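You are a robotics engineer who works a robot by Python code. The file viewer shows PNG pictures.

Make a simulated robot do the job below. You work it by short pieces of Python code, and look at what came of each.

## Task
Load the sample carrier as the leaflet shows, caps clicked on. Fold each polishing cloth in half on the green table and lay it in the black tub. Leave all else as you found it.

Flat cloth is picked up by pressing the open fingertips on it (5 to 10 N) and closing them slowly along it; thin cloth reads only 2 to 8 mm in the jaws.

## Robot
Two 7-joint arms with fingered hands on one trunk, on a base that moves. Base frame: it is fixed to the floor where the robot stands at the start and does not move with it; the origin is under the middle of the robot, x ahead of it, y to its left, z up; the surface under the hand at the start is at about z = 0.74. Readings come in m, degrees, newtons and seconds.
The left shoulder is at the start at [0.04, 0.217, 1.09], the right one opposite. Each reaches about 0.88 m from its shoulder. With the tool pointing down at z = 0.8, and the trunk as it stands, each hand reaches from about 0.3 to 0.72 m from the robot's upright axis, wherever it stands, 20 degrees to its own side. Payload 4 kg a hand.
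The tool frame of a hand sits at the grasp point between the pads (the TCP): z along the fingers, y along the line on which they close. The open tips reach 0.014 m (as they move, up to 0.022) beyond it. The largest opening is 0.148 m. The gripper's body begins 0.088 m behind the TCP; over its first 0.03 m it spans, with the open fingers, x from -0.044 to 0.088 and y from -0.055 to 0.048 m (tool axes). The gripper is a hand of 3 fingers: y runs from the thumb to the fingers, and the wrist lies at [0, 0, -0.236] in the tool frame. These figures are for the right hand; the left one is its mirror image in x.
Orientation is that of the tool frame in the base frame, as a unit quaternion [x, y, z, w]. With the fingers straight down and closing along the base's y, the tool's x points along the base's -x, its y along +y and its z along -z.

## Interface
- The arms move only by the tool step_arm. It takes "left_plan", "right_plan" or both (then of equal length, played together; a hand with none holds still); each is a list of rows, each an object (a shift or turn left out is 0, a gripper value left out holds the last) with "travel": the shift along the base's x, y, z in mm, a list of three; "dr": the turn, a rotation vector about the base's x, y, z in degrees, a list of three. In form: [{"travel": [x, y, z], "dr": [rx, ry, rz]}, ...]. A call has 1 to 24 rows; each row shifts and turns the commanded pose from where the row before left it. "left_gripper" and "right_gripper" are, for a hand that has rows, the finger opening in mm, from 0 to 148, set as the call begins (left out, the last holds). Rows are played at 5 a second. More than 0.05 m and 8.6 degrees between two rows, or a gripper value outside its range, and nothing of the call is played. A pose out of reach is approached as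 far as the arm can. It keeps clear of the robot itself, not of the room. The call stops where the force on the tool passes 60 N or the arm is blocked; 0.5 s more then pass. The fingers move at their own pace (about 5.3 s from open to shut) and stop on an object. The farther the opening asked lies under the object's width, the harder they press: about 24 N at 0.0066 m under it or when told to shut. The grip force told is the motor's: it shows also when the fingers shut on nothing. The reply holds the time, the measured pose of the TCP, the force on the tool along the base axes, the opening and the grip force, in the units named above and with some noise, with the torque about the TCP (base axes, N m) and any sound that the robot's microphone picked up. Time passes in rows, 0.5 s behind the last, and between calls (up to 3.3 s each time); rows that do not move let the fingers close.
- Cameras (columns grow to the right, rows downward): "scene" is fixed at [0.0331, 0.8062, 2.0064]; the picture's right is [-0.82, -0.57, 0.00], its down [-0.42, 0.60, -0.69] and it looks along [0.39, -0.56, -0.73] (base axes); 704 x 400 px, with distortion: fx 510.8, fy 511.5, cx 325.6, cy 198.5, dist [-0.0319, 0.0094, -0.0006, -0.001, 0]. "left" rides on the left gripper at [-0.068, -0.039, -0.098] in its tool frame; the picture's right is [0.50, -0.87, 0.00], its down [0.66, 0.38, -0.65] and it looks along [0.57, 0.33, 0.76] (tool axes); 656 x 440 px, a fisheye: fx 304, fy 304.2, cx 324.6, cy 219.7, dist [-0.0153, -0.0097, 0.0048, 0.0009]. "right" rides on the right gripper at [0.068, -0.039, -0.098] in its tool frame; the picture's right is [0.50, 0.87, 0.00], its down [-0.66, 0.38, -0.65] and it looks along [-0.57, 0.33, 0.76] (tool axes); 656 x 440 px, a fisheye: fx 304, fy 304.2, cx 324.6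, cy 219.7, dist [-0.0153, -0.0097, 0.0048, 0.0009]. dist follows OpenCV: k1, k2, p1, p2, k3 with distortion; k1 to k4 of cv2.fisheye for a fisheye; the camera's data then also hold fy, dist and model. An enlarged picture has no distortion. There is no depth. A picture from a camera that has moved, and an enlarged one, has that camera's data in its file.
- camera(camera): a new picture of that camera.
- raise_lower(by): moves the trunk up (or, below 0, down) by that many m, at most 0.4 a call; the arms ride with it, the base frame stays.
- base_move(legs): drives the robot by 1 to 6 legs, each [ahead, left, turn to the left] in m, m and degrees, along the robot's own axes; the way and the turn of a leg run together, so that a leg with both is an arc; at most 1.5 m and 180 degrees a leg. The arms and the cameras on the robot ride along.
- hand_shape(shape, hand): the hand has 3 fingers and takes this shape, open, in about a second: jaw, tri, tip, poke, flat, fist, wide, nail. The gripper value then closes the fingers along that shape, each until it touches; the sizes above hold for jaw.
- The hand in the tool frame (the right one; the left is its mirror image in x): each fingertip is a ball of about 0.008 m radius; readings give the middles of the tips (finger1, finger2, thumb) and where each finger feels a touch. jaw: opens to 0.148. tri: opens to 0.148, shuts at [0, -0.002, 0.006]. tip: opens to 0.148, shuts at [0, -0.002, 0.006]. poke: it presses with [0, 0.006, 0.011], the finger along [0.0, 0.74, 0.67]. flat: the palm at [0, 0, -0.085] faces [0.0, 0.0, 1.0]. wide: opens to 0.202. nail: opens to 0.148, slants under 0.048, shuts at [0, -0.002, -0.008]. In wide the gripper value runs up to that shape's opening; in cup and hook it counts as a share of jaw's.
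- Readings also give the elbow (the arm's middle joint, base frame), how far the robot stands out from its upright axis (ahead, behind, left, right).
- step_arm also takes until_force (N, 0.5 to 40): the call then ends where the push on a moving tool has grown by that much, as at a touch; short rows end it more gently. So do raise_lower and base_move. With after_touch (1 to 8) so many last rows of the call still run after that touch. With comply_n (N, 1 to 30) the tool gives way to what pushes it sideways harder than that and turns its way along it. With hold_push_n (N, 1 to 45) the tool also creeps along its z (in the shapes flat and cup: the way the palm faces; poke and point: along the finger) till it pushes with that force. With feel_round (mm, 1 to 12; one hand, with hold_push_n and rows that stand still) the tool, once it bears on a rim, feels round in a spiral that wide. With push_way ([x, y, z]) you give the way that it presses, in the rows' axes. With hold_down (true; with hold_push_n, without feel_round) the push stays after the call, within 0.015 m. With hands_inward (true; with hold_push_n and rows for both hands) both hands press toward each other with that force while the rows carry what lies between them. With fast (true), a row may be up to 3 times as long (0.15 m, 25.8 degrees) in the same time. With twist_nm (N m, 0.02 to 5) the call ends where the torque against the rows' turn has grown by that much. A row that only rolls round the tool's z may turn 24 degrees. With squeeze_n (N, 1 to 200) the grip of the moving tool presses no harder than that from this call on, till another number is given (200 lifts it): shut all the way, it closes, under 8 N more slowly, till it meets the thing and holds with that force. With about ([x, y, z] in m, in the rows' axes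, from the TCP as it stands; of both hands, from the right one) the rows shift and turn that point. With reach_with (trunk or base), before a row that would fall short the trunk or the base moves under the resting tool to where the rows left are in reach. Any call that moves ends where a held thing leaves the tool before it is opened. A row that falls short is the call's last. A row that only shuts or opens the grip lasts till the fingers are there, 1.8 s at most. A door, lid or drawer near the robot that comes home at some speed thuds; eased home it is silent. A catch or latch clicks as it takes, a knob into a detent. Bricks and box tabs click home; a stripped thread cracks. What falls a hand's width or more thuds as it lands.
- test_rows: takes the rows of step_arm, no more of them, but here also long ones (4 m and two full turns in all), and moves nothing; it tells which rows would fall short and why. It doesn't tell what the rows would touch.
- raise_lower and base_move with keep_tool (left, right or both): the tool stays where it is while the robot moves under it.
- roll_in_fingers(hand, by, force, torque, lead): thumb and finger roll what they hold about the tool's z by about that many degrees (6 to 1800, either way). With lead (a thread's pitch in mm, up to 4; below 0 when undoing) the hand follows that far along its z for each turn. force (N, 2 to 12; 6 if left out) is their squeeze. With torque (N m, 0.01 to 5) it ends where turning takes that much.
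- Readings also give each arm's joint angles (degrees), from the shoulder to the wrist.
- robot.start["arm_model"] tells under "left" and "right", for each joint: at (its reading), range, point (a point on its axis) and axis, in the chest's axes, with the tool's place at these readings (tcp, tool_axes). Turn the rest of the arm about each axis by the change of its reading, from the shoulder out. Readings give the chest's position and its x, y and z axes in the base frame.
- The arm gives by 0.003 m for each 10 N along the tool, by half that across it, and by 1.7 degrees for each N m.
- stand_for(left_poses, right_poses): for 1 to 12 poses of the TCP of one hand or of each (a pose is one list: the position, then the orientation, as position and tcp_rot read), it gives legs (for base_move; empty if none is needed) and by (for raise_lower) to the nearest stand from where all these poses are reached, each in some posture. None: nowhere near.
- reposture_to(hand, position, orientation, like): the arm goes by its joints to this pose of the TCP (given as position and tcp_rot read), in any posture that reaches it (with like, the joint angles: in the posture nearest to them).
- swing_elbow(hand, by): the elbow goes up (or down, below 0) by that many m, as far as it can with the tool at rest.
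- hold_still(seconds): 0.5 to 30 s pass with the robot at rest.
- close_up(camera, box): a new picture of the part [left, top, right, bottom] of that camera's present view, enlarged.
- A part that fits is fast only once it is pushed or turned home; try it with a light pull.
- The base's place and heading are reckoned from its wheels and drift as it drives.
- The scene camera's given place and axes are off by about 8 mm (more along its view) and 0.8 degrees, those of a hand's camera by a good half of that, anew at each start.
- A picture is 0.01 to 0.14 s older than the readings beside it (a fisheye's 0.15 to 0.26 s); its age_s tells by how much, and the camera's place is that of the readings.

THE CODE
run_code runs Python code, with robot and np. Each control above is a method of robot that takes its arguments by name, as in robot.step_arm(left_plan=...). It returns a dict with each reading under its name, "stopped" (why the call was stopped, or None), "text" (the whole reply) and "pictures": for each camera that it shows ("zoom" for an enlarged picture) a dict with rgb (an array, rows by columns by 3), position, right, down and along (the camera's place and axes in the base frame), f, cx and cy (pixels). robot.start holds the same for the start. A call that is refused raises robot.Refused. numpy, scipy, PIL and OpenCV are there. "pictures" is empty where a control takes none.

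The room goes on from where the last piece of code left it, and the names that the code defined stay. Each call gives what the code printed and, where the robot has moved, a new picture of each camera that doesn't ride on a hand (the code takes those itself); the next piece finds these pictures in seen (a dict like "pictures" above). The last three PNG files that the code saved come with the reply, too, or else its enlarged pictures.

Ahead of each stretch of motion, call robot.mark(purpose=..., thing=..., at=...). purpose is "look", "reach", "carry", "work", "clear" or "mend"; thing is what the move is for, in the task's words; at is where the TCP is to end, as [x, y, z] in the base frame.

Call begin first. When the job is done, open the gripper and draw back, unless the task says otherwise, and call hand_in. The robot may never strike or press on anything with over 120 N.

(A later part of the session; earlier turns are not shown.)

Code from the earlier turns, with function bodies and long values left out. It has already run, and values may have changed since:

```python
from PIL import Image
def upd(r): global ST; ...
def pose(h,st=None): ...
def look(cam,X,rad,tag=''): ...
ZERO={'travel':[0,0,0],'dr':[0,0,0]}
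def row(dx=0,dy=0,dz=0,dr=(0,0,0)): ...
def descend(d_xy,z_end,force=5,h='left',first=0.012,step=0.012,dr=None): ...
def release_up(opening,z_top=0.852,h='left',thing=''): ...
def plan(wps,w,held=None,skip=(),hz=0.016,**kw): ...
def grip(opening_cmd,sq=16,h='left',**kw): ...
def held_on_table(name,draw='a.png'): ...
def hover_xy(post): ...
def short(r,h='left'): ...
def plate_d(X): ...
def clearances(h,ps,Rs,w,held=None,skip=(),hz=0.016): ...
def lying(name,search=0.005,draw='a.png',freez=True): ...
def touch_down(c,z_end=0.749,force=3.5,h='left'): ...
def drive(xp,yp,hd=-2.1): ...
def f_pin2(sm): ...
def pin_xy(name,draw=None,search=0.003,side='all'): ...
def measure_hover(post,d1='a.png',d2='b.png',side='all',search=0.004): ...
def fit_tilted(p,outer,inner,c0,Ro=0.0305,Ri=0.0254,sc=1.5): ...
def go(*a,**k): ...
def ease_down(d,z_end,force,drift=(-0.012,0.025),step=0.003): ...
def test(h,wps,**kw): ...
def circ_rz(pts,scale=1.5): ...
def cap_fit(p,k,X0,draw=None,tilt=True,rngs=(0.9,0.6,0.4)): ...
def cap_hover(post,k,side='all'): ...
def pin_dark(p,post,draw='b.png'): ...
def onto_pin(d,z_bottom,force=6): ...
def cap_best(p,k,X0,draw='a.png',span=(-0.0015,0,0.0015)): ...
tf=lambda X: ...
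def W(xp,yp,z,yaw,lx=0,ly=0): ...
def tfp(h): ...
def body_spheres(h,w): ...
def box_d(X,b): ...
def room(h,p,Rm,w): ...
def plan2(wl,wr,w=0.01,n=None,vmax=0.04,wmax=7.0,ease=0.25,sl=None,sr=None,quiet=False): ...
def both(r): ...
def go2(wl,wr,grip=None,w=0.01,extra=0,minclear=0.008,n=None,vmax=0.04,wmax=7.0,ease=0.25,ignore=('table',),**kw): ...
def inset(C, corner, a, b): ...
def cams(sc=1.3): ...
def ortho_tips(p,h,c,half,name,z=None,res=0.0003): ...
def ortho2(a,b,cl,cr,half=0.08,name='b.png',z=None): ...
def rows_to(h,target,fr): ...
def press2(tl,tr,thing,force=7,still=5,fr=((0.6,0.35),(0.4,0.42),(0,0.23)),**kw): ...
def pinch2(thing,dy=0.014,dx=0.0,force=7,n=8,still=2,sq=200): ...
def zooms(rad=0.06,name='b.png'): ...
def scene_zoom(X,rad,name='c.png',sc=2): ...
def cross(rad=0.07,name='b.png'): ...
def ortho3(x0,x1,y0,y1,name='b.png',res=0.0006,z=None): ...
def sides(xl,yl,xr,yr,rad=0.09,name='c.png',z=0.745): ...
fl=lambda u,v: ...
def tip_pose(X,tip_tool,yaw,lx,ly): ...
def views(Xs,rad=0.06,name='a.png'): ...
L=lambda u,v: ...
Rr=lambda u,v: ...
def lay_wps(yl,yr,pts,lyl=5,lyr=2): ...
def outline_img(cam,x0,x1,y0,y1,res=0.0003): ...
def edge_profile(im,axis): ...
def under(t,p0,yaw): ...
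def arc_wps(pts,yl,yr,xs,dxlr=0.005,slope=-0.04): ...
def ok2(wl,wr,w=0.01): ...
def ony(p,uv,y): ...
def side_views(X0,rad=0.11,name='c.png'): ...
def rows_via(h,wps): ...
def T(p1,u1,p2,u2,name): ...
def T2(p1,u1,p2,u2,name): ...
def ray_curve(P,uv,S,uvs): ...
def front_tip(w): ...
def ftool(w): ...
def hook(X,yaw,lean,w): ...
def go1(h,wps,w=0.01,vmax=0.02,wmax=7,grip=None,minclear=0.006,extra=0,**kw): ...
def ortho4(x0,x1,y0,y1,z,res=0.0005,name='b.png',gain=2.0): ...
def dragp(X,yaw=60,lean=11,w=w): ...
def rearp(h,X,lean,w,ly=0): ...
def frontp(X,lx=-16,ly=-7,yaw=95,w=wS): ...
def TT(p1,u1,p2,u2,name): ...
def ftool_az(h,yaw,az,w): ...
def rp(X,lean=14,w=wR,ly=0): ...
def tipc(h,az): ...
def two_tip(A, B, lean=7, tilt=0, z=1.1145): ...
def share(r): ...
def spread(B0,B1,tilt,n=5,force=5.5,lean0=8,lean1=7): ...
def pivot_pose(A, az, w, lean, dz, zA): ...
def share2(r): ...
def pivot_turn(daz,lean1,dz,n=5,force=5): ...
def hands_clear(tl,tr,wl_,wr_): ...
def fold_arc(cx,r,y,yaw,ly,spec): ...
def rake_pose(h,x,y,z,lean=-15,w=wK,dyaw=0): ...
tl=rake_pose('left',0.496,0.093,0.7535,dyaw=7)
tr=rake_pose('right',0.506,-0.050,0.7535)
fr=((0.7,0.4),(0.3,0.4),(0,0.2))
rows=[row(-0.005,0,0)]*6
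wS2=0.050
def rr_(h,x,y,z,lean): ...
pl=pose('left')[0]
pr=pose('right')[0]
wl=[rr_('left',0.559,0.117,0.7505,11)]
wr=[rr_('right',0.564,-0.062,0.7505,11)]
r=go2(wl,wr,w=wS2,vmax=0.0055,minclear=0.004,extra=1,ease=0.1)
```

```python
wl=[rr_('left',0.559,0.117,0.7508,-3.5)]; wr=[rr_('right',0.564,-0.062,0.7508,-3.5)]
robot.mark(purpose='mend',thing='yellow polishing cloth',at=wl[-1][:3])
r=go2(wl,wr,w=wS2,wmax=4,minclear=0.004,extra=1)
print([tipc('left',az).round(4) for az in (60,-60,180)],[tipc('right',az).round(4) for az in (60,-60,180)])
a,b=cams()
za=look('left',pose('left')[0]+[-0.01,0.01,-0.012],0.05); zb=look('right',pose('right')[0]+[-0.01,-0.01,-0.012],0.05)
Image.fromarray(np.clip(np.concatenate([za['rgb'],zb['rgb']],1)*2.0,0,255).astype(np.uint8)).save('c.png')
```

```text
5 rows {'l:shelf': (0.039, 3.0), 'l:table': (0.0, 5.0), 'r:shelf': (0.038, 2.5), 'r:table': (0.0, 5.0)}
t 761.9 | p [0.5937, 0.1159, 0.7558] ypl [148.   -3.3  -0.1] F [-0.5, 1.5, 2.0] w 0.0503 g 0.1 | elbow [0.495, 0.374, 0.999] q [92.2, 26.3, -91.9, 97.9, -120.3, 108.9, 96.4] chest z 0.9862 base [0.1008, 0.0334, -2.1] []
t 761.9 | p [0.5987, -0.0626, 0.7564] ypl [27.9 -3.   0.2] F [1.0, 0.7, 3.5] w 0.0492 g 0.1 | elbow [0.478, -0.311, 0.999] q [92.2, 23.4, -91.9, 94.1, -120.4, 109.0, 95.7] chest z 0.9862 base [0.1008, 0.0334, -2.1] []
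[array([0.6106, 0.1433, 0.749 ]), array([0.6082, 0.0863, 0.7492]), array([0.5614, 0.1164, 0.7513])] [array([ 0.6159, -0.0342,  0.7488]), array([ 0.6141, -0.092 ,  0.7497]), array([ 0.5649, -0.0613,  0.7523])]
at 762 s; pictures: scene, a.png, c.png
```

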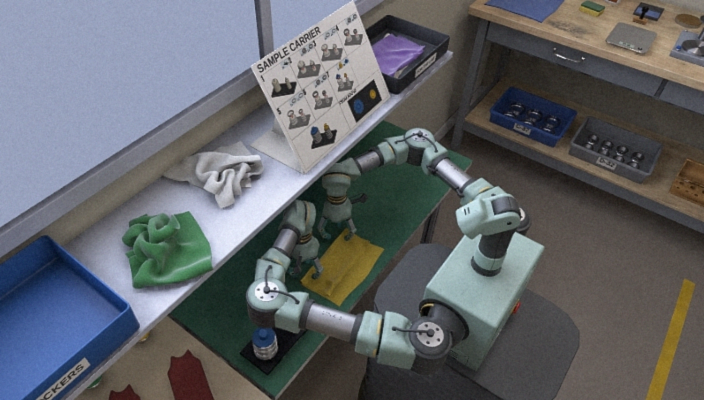

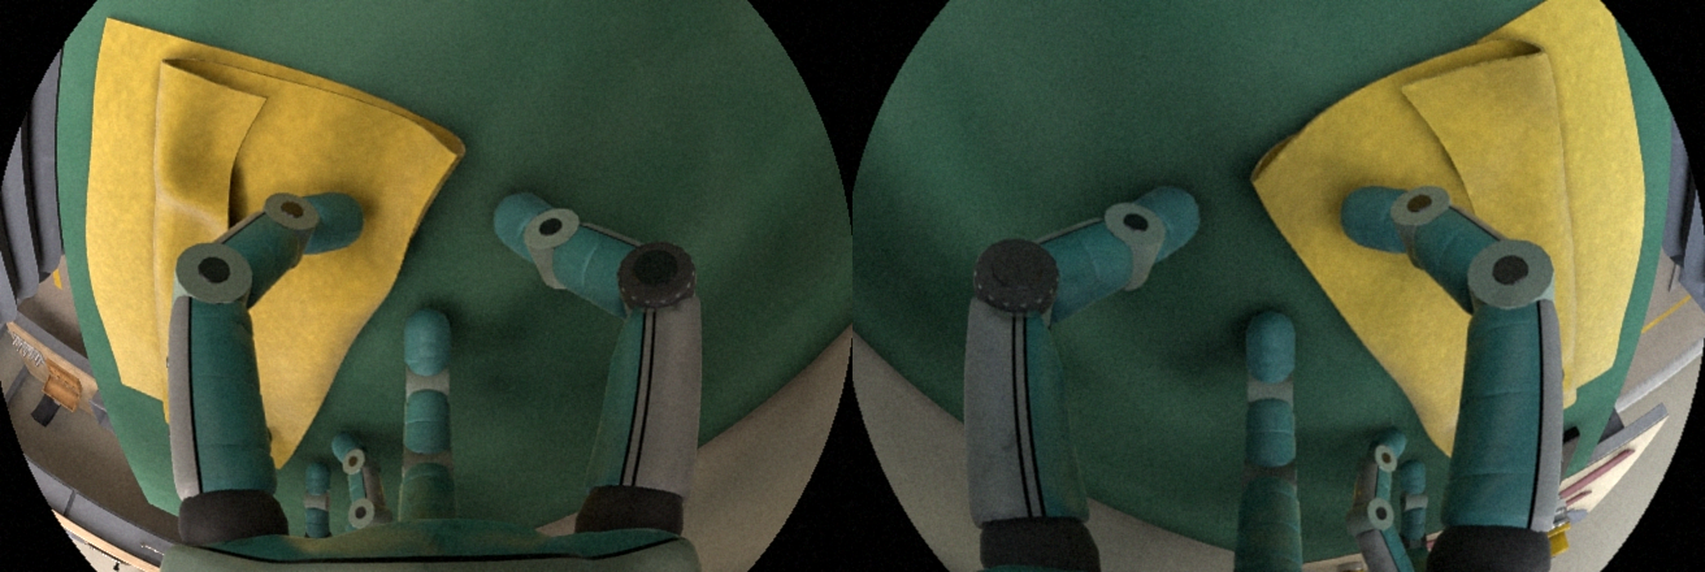

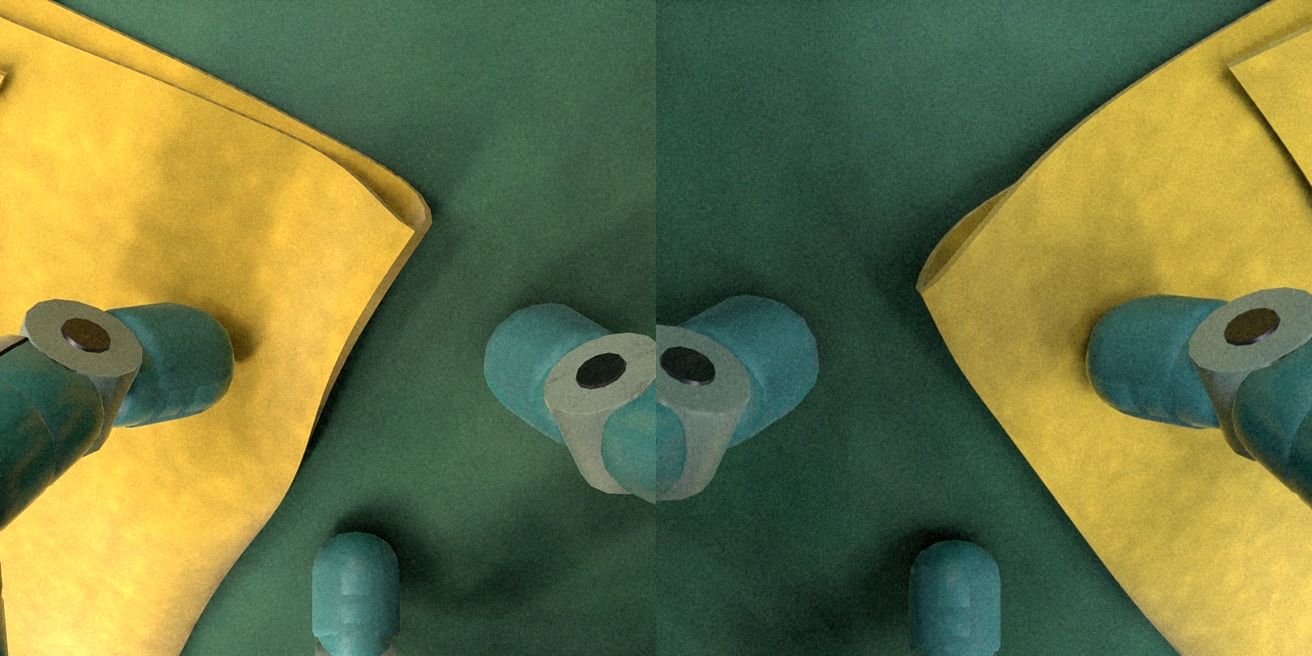

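```python
robot.mark(purpose='mend',thing='yellow polishing cloth',at=[0.572,0.116,0.756])
rows=[row(-0.022/7,0,-0.0003/7)]*7+[ZERO]*5
r=upd(robot.step_arm(left_plan=rows,right_plan=rows,left_gripper=0,right_gripper=0,squeeze_n=14)); both(r)
a,b=cams()
za=look('left',pose('left')[0]+[0,0,-0.008],0.05); zb=look('right',pose('right')[0]+[0,0,-0.008],0.05)
Image.fromarray(np.clip(np.concatenate([za['rgb'],zb['rgb']],1)*1.8,0,255).astype(np.uint8)).save('c.png')
pa,pb,pc=ortho3(0.40,0.66,-0.16,0.20,res=0.0006)
```

```text
t 764.9 | p [0.5721, 0.116, 0.7559] ypl [148.   -3.4   0.3] F [0.0, 0.5, 2.7] w 0.0 g 14.2 | elbow [0.493, 0.38, 0.998] q [92.0, 27.3, -91.5, 102.9, -120.7, 109.5, 100.2] chest z 0.9861 base [0.1008, 0.0334, -2.1] []
t 764.9 | p [0.577, -0.0629, 0.7571] ypl [27.9 -3.3  0.3] F [1.2, 0.6, 5.8] w 0.0 g 13.7 | elbow [0.474, -0.32, 0.998] q [91.9, 24.8, -91.2, 99.4, -120.7, 109.5, 99.5] chest z 0.9861 base [0.1008, 0.0334, -2.1] []
at 765 s; pictures: scene, a.png, c.png, b.png
```

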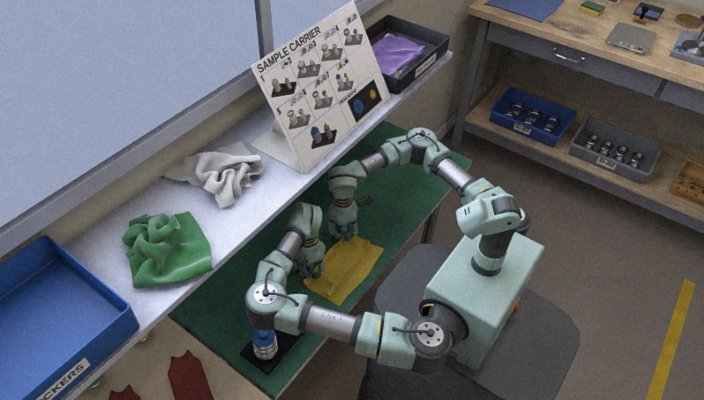

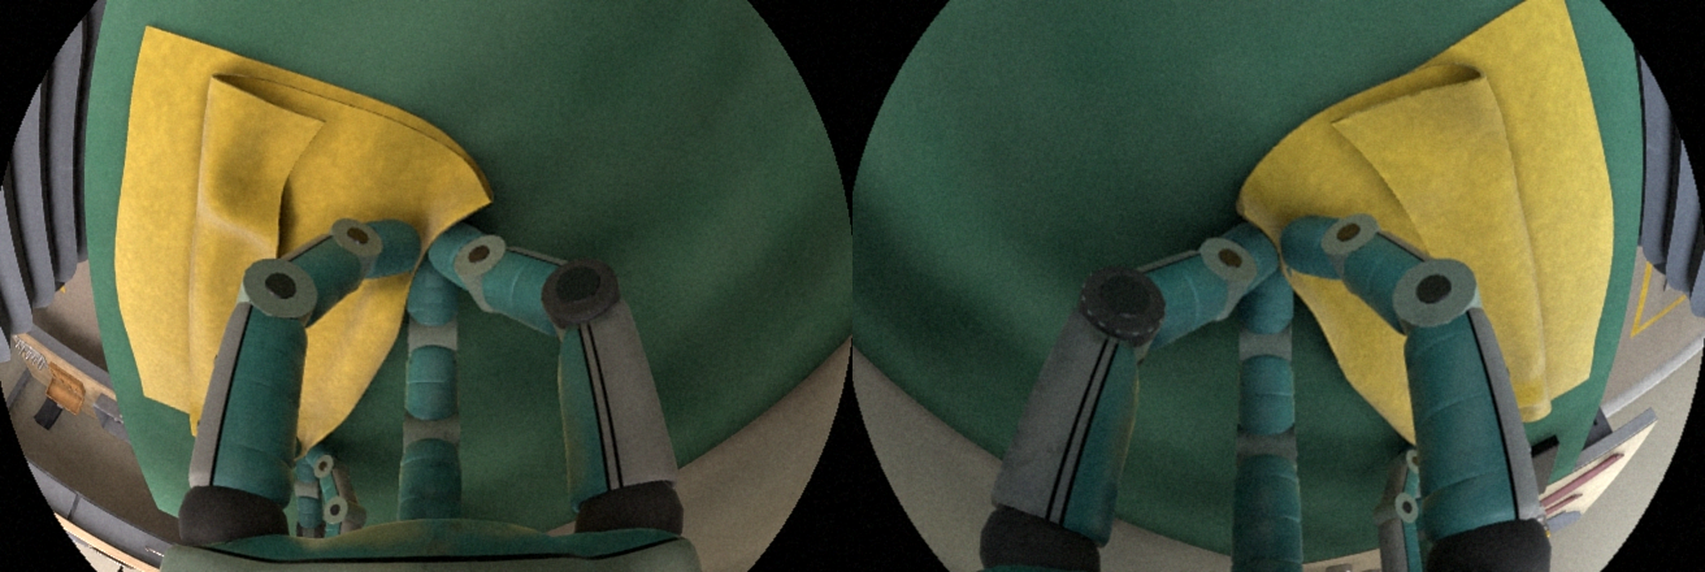

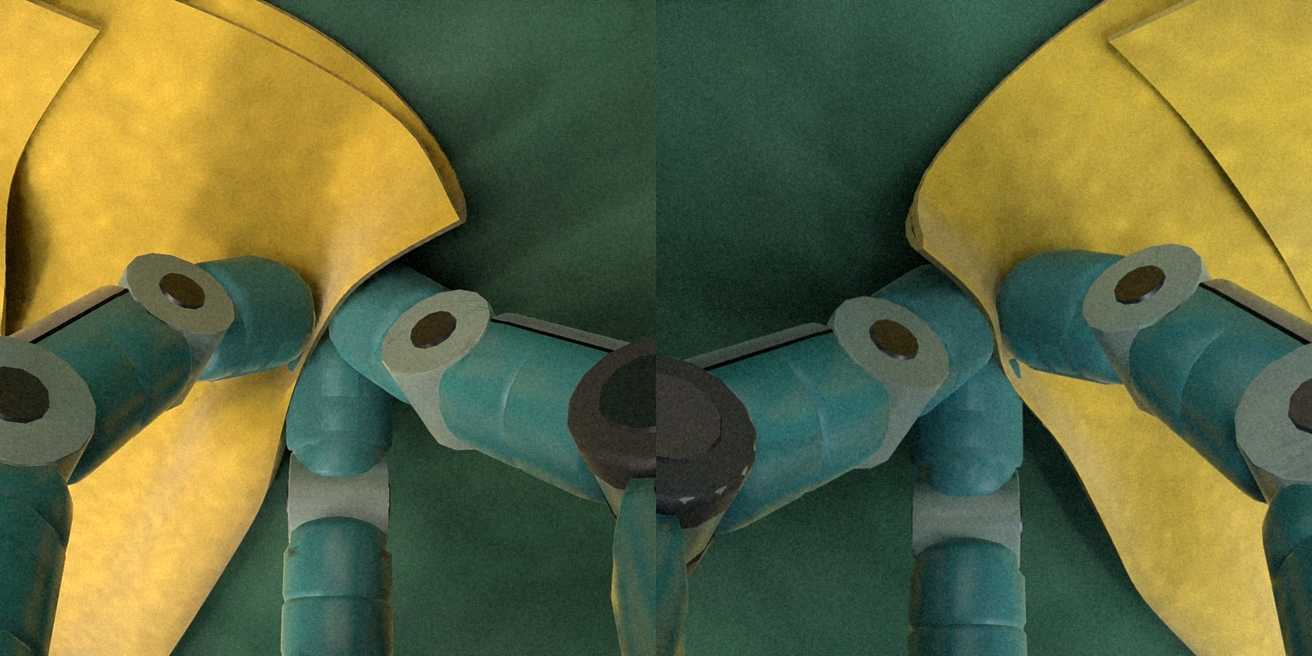

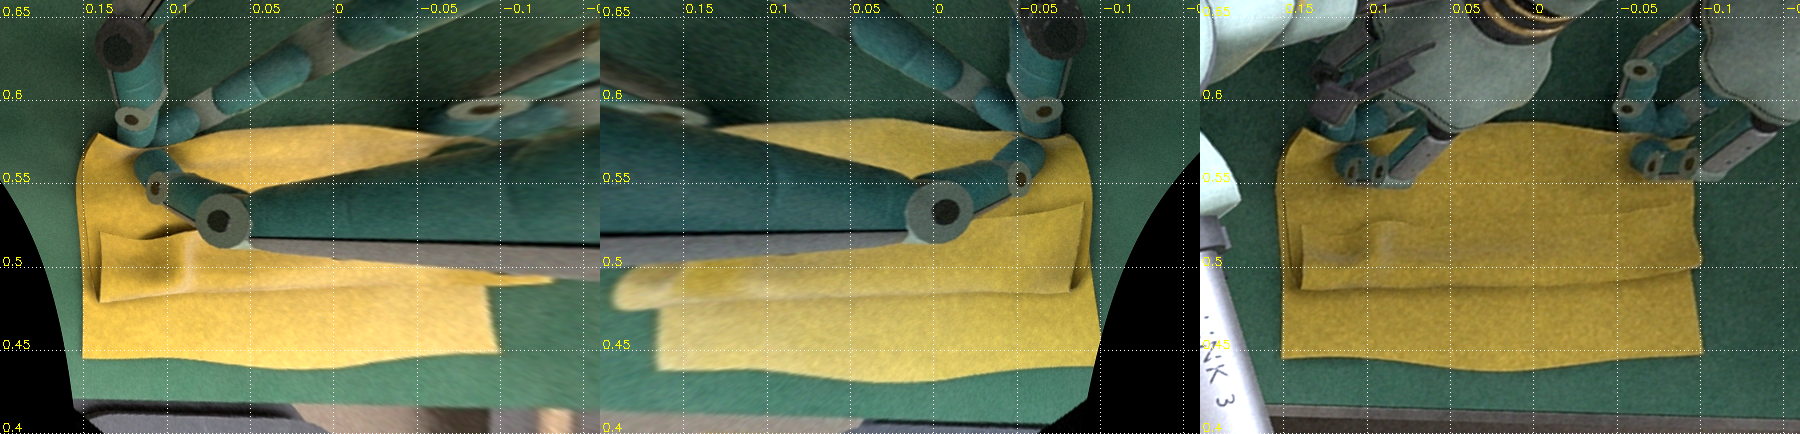

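```python
pts=[(0.570,0.775,1),(0.552,0.805,8),(0.520,0.845,11),(0.487,0.880,12),(0.462,0.897,12)]
wl=[[x-0.002,0.116,z,148,ln,0] for x,z,ln in pts]; wr=[[x+0.002,-0.0625+0.0005*i,z,28,ln,0] for i,(x,z,ln) in enumerate(pts)]
robot.mark(purpose='mend',thing='yellow polishing cloth',at=wl[-1][:3])
r=go2(wl,wr,vmax=0.018,wmax=5,extra=1)
a,b=cams()
za,zb=side_views([0.46,0.027,0.81],0.13)
pz=scene_zoom([0.47,0.03,0.80],0.16,name='b.png')
```

```text
14 rows {'l:shelf': (0.024, 3.0), 'l:table': (0.002, 0.0), 'r:shelf': (0.019, 3.0), 'r:table': (0.003, 0.0)}
t 768.2 | p [0.4596, 0.1158, 0.896] ypl [147.8  11.6   0.1] F [-0.6, 1.4, 0.3] w 0.0 g 14.1 | elbow [0.473, 0.385, 1.095] q [107.6, 28.0, -77.3, 132.6, -117.4, 121.5, 124.1] chest z 0.9861 base [0.1008, 0.0334, -2.1] []
t 768.2 | p [0.4633, -0.061, 0.8946] ypl [27.9 11.8 -0.3] F [0.1, 1.0, -1.1] w 0.0 g 13.8 | elbow [0.451, -0.334, 1.092] q [107.0, 27.3, -77.8, 130.7, -118.6, 120.9, 123.5] chest z 0.9861 base [0.1008, 0.0334, -2.1] []
at 772 s; pictures: scene, a.png, c.png, b.png
```

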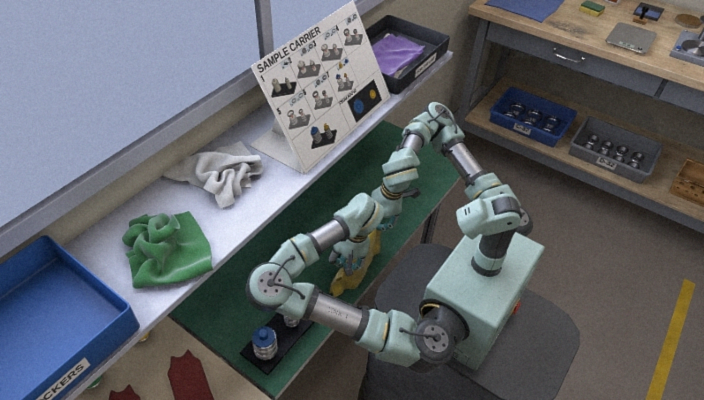

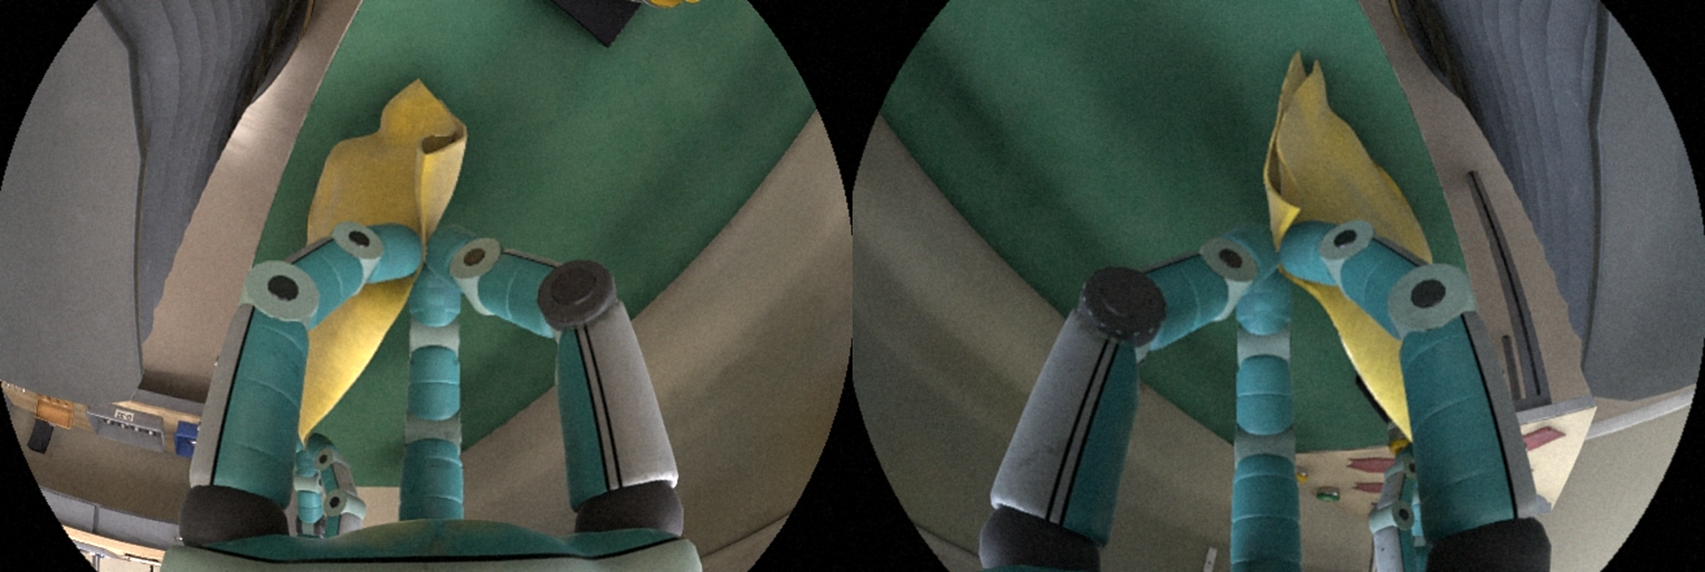

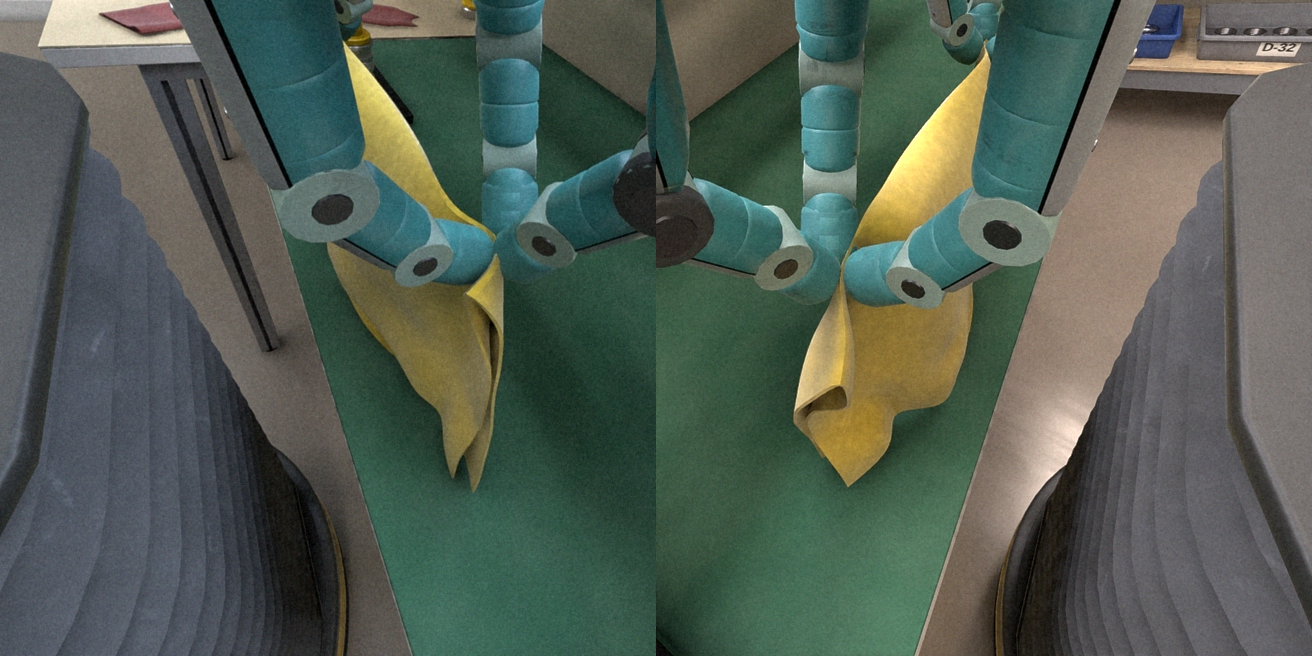

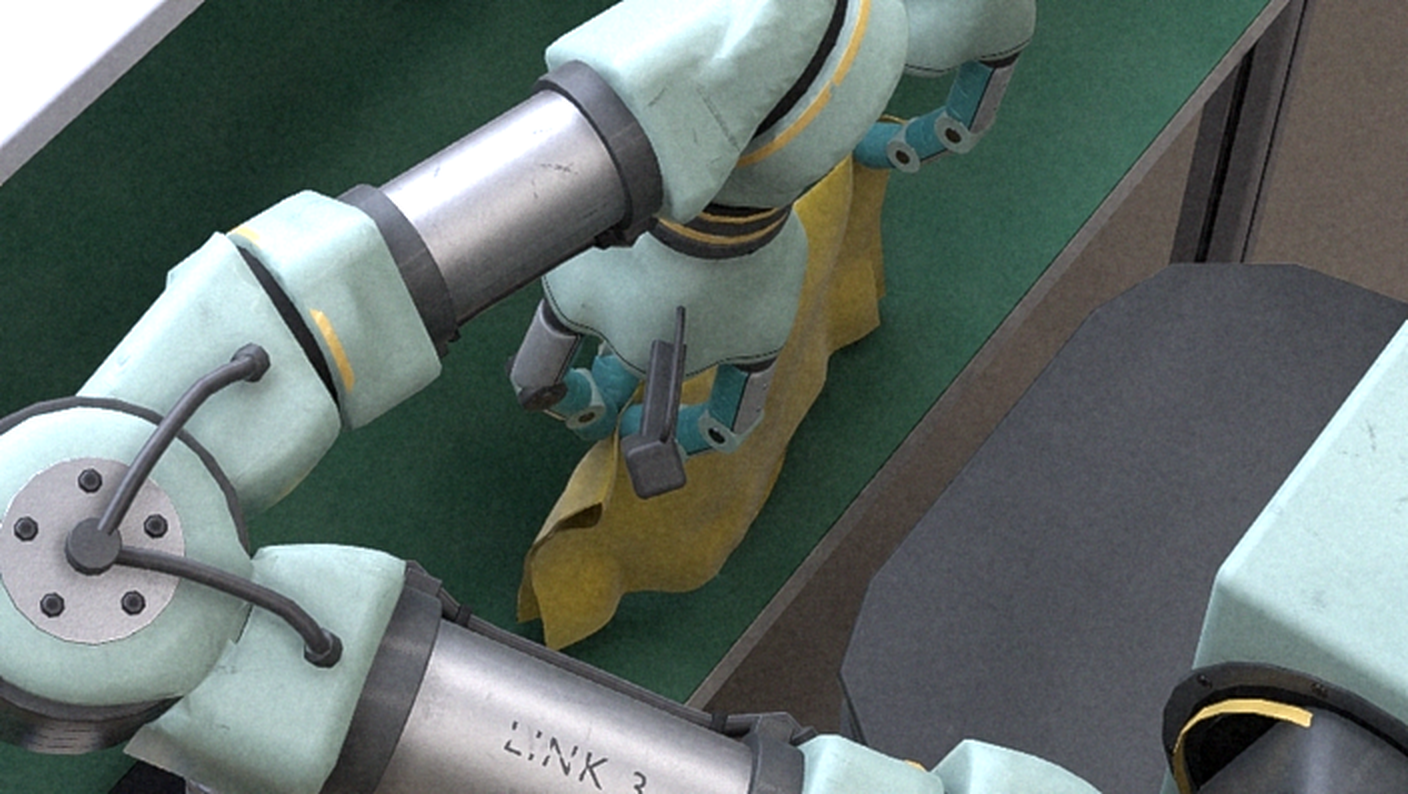

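```python
pts=[(0.476,0.880,12),(0.502,0.864,13),(0.533,0.843,14),(0.562,0.812,12),(0.581,0.779,7),(0.589,0.7615,2)]
wl=[[x-0.002,0.116,z,148,ln,0] for x,z,ln in pts]; wr=[[x+0.002,-0.0615,z,28,ln,0] for i,(x,z,ln) in enumerate(pts)]
robot.mark(purpose='carry',thing='yellow polishing cloth',at=wl[-1][:3])
r=go2(wl,wr,vmax=0.014,wmax=4,extra=1,ease=0.15)
a,b=cams()
pa,pb,pc=ortho3(0.40,0.66,-0.16,0.20,res=0.0006)
za,zb=side_views([0.53,0.027,0.75],0.13)
```

```text
16 rows {'l:shelf': (0.029, 13.0), 'l:table': (0.008, 16.0), 'r:shelf': (0.023, 12.5), 'r:table': (0.008, 16.0)}
t 776.3 | p [0.5865, 0.1163, 0.7619] ypl [148.2   2.3  -0.2] F [-0.9, 1.0, 0.8] w 0.0 g 14.0 | elbow [0.491, 0.384, 1.002] q [92.6, 28.0, -91.1, 105.4, -124.8, 107.9, 103.1] chest z 0.9861 base [0.1008, 0.0334, -2.1] []
t 776.3 | p [0.5914, -0.0612, 0.7617] ypl [27.9  2.3  0.2] F [0.3, 0.4, 0.8] w 0.0 g 13.8 | elbow [0.474, -0.321, 1.001] q [92.5, 25.1, -91.0, 101.4, -124.6, 107.7, 102.1] chest z 0.9861 base [0.1008, 0.0334, -2.1] []
at 776 s; pictures: scene, a.png, b.png, c.png
```

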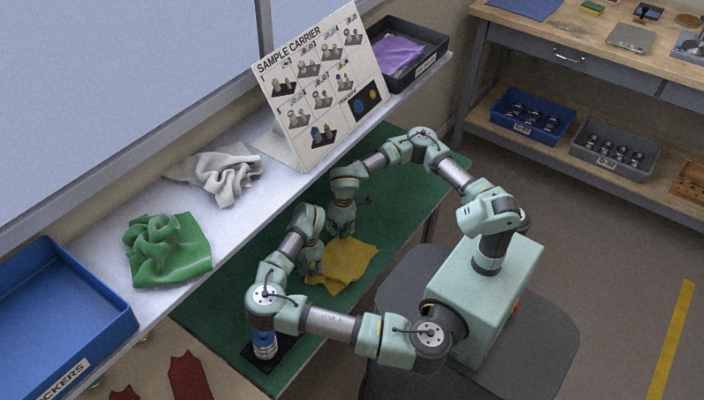

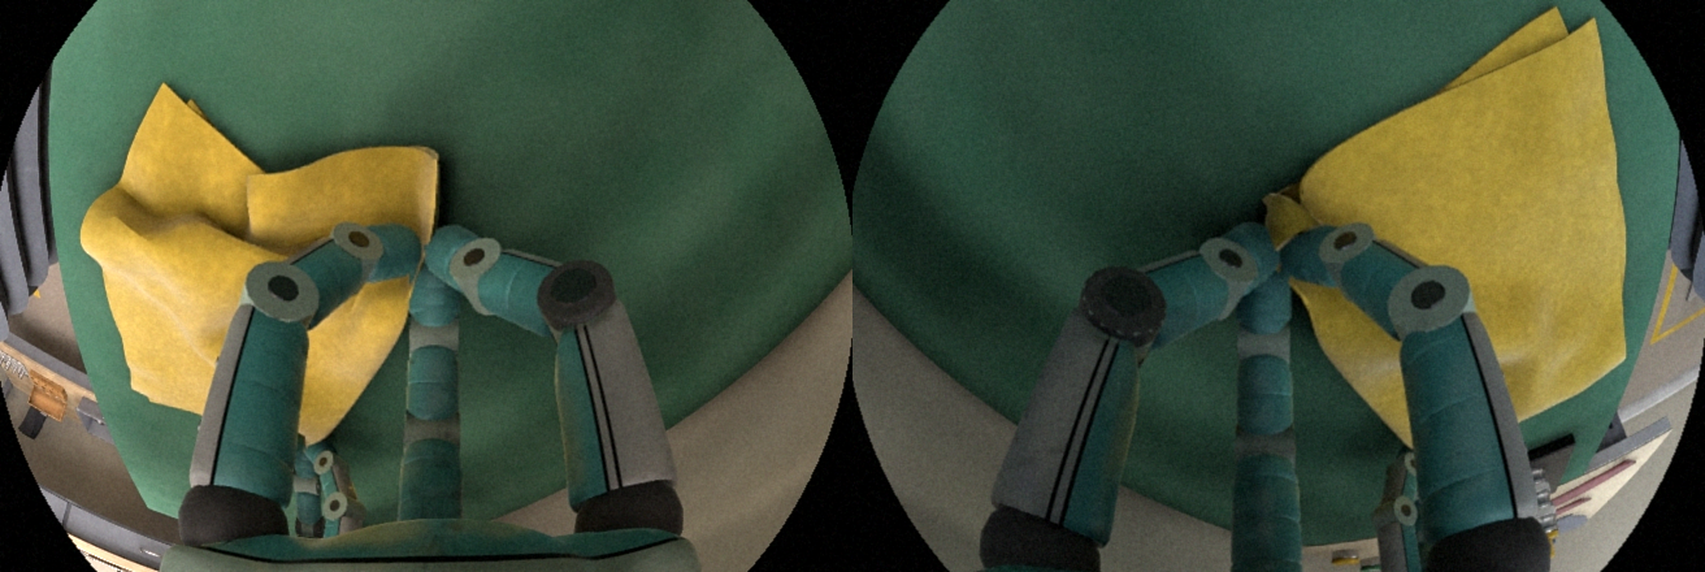

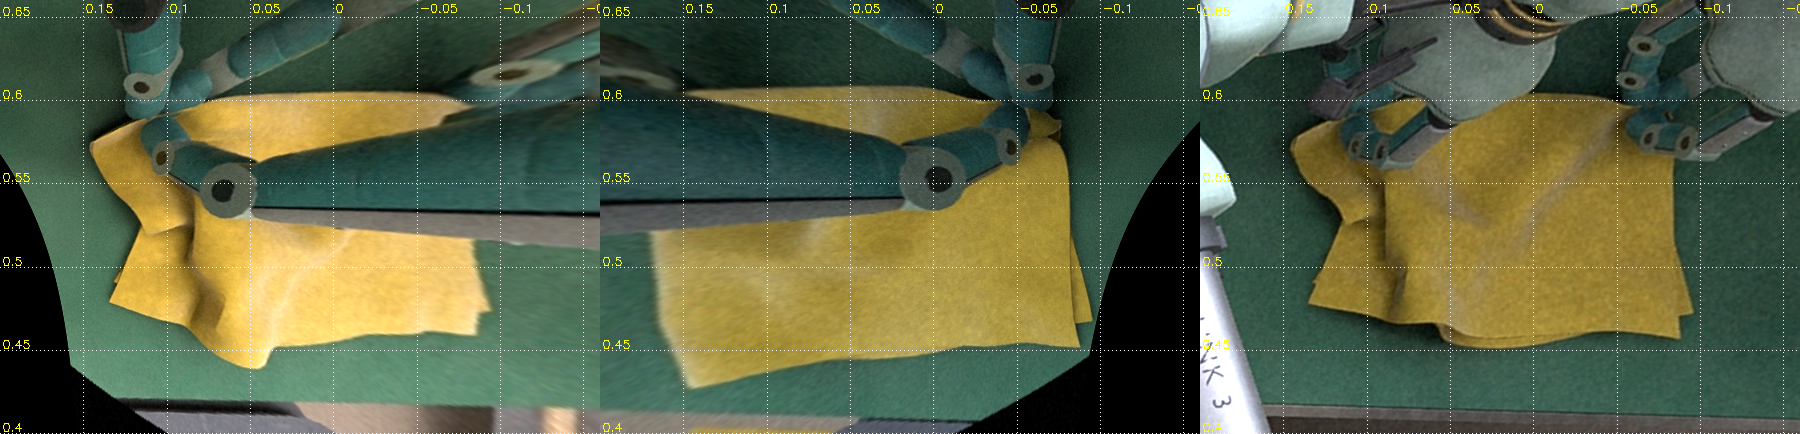

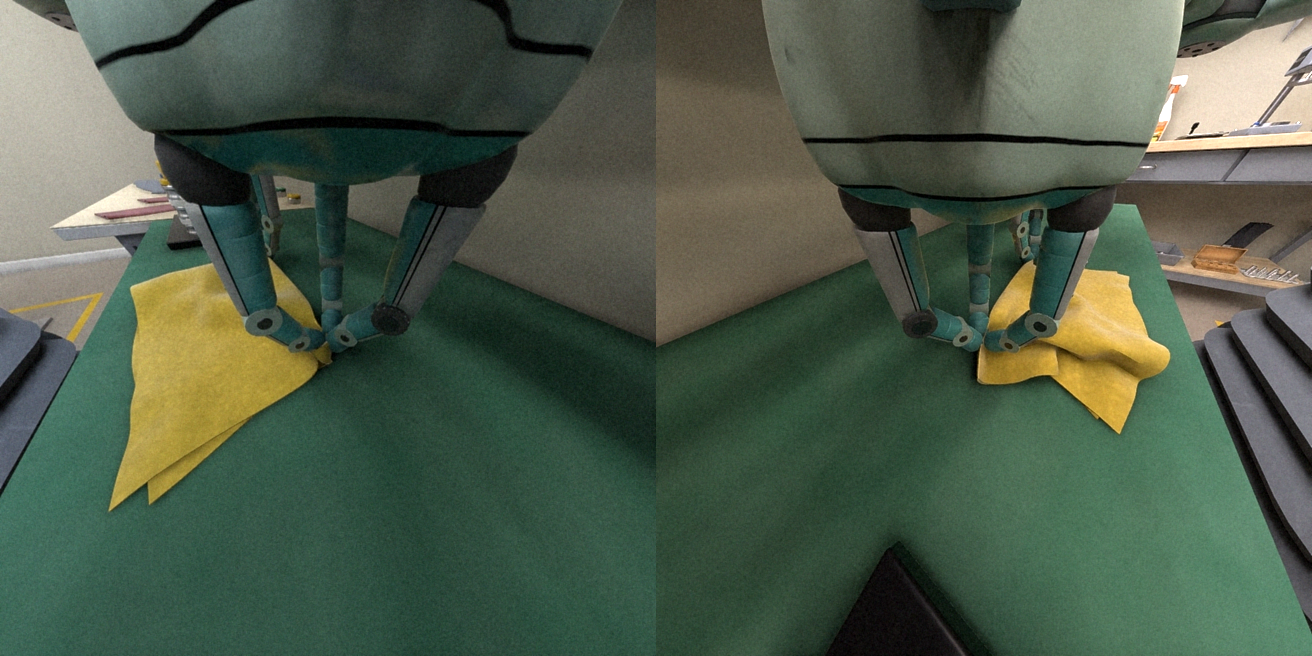

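```python
wl=[[0.605,0.110,0.764,148,3,0],[0.628,0.092,0.7625,148,2,0]]; wr=[[0.607,-0.069,0.763,28,3,0],[0.625,-0.087,0.7625,28,2,0]]
robot.mark(purpose='work',thing='yellow polishing cloth',at=wl[-1][:3])
r=go2(wl,wr,vmax=0.009,wmax=4,extra=1,ease=0.15)
a,b=cams()
pa,pb,pc=ortho3(0.42,0.68,-0.18,0.18,res=0.0006)
za,zb=side_views([0.55,0.0,0.75],0.13)
```

```text
7 rows {'l:shelf': (0.032, 2.5), 'l:table': (0.008, 0.0), 'r:shelf': (0.033, 2.5), 'r:table': (0.008, 0.0)}
t 778.3 | p [0.6287, 0.0919, 0.7622] ypl [148.2   2.1  -0.1] F [-0.3, 1.4, 0.2] w 0.0 g 13.9 | elbow [0.503, 0.348, 1.004] q [93.0, 22.1, -91.9, 92.6, -123.5, 107.0, 96.6] chest z 0.9861 base [0.1008, 0.0334, -2.1] []
t 778.3 | p [0.625, -0.0867, 0.7619] ypl [28.   2.3 -0.1] F [-0.4, 1.1, 0.2] w 0.0 g 14.0 | elbow [0.471, -0.327, 1.005] q [93.2, 26.1, -92.4, 94.3, -123.4, 106.7, 94.3] chest z 0.9861 base [0.1008, 0.0334, -2.1] []
at 778 s; pictures: scene, a.png, b.png, c.png
```

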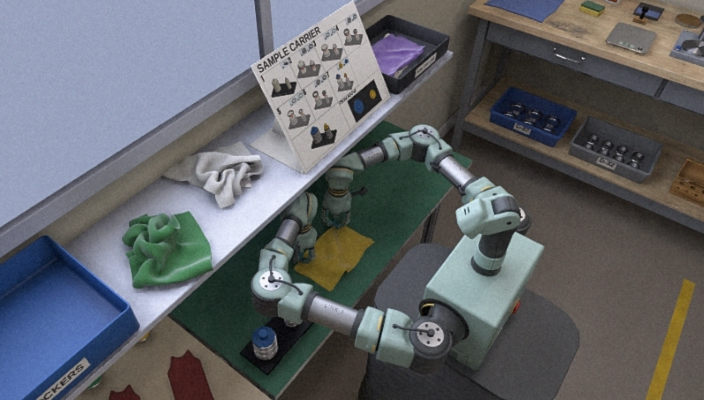

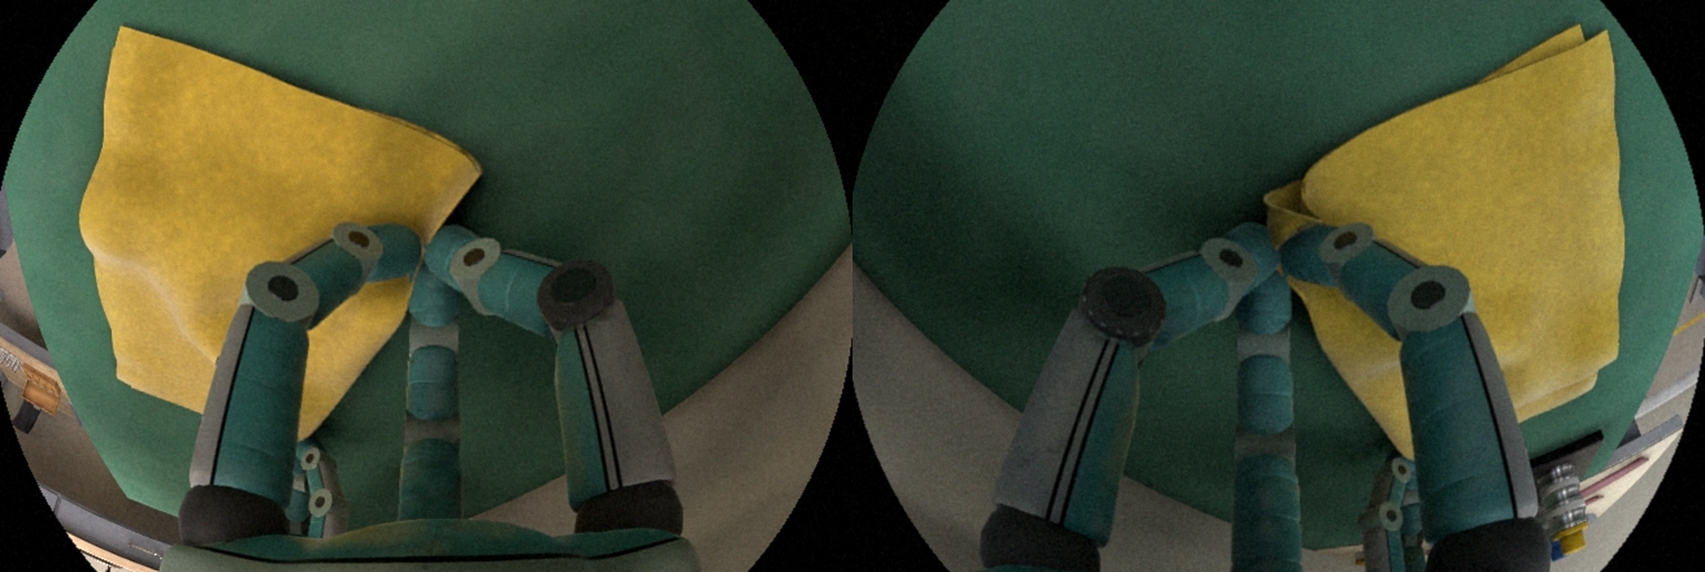

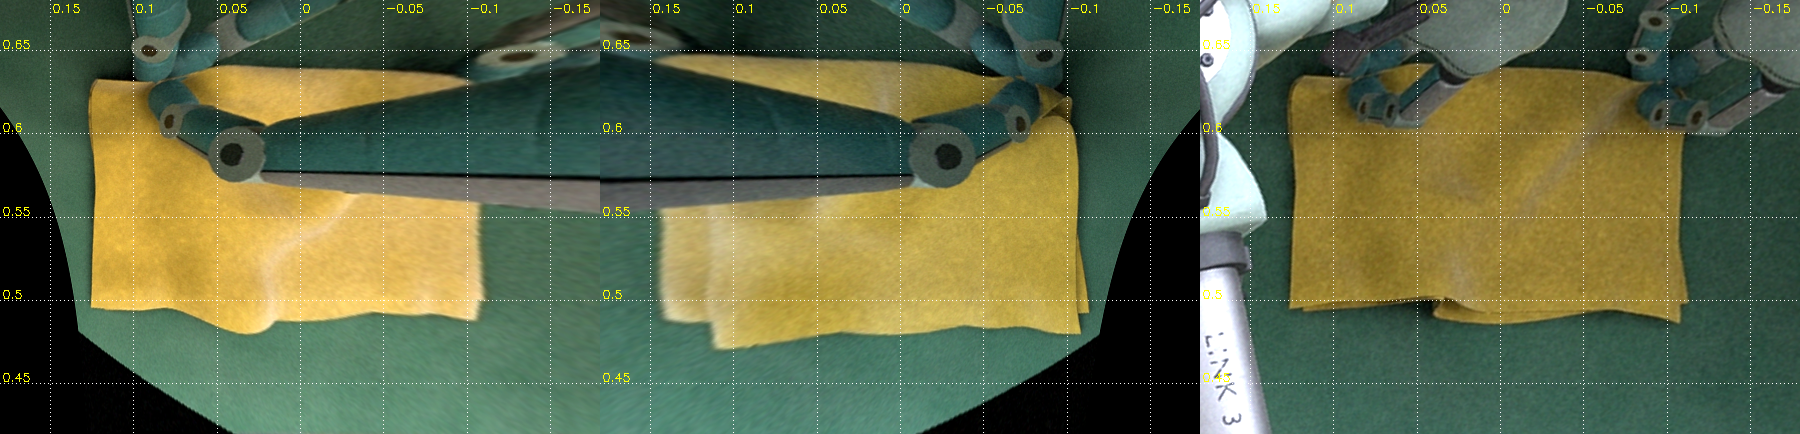

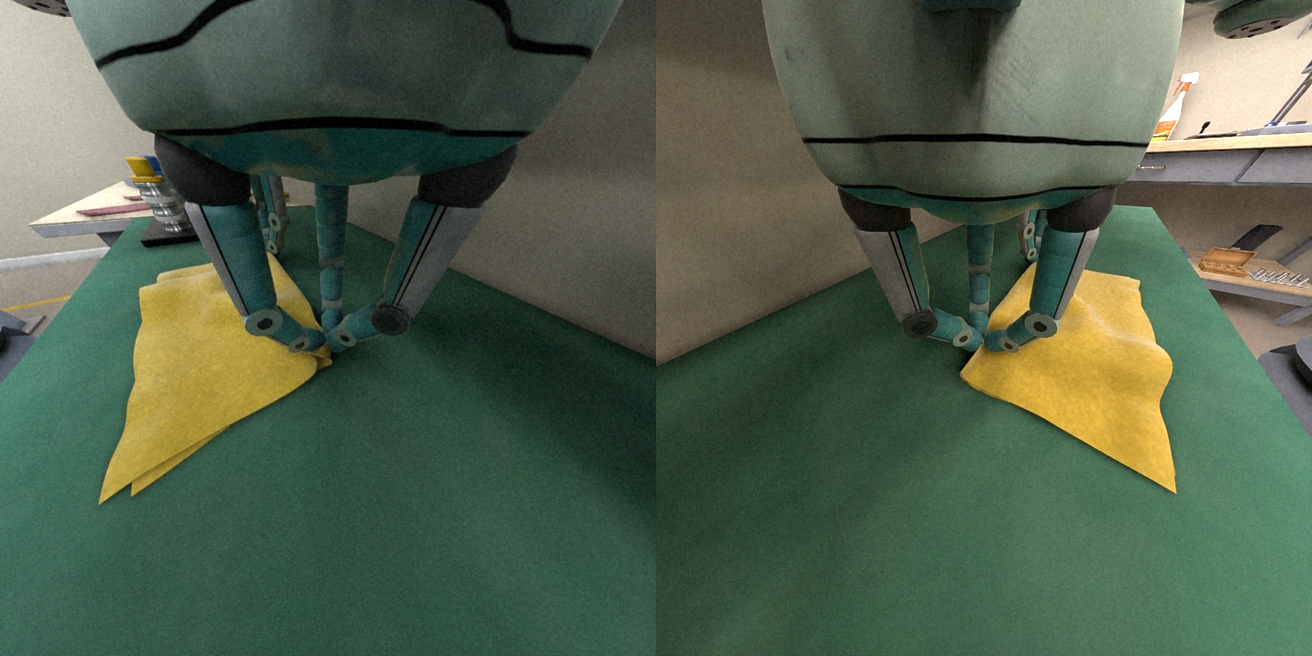

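```python
robot.mark(purpose='clear',thing='yellow polishing cloth',at=[0.641,0.092,0.775])
rows=[row(0.002,0,0.0005)]*5+[row(0.001,0,0.003)]*3+[row(0,0,0.002)]+[ZERO]*3
r=upd(robot.step_arm(left_plan=rows,right_plan=rows,left_gripper=50,right_gripper=50)); both(r)
a,b=cams()
pa,pb,pc=ortho3(0.44,0.70,-0.18,0.18,res=0.0006)
za,zb=side_views([0.60,0.0,0.75],0.13)
```

```text
t 780.9 | p [0.6412, 0.0914, 0.7756] ypl [148.2   2.1  -0.1] F [-1.1, 1.6, 0.2] w 0.0496 g 0.1 | elbow [0.503, 0.343, 1.014] q [94.6, 21.2, -92.0, 89.1, -122.3, 107.8, 93.6] chest z 0.9861 base [0.1008, 0.0334, -2.1] []
t 780.9 | p [0.6378, -0.087, 0.7753] ypl [28.   2.3 -0.1] F [0.3, 0.9, -0.1] w 0.0503 g 0.0 | elbow [0.473, -0.321, 1.014] q [94.8, 25.1, -92.4, 90.7, -122.3, 107.5, 91.3] chest z 0.9861 base [0.1008, 0.0334, -2.1] []
at 781 s; pictures: scene, a.png, b.png, c.png
```

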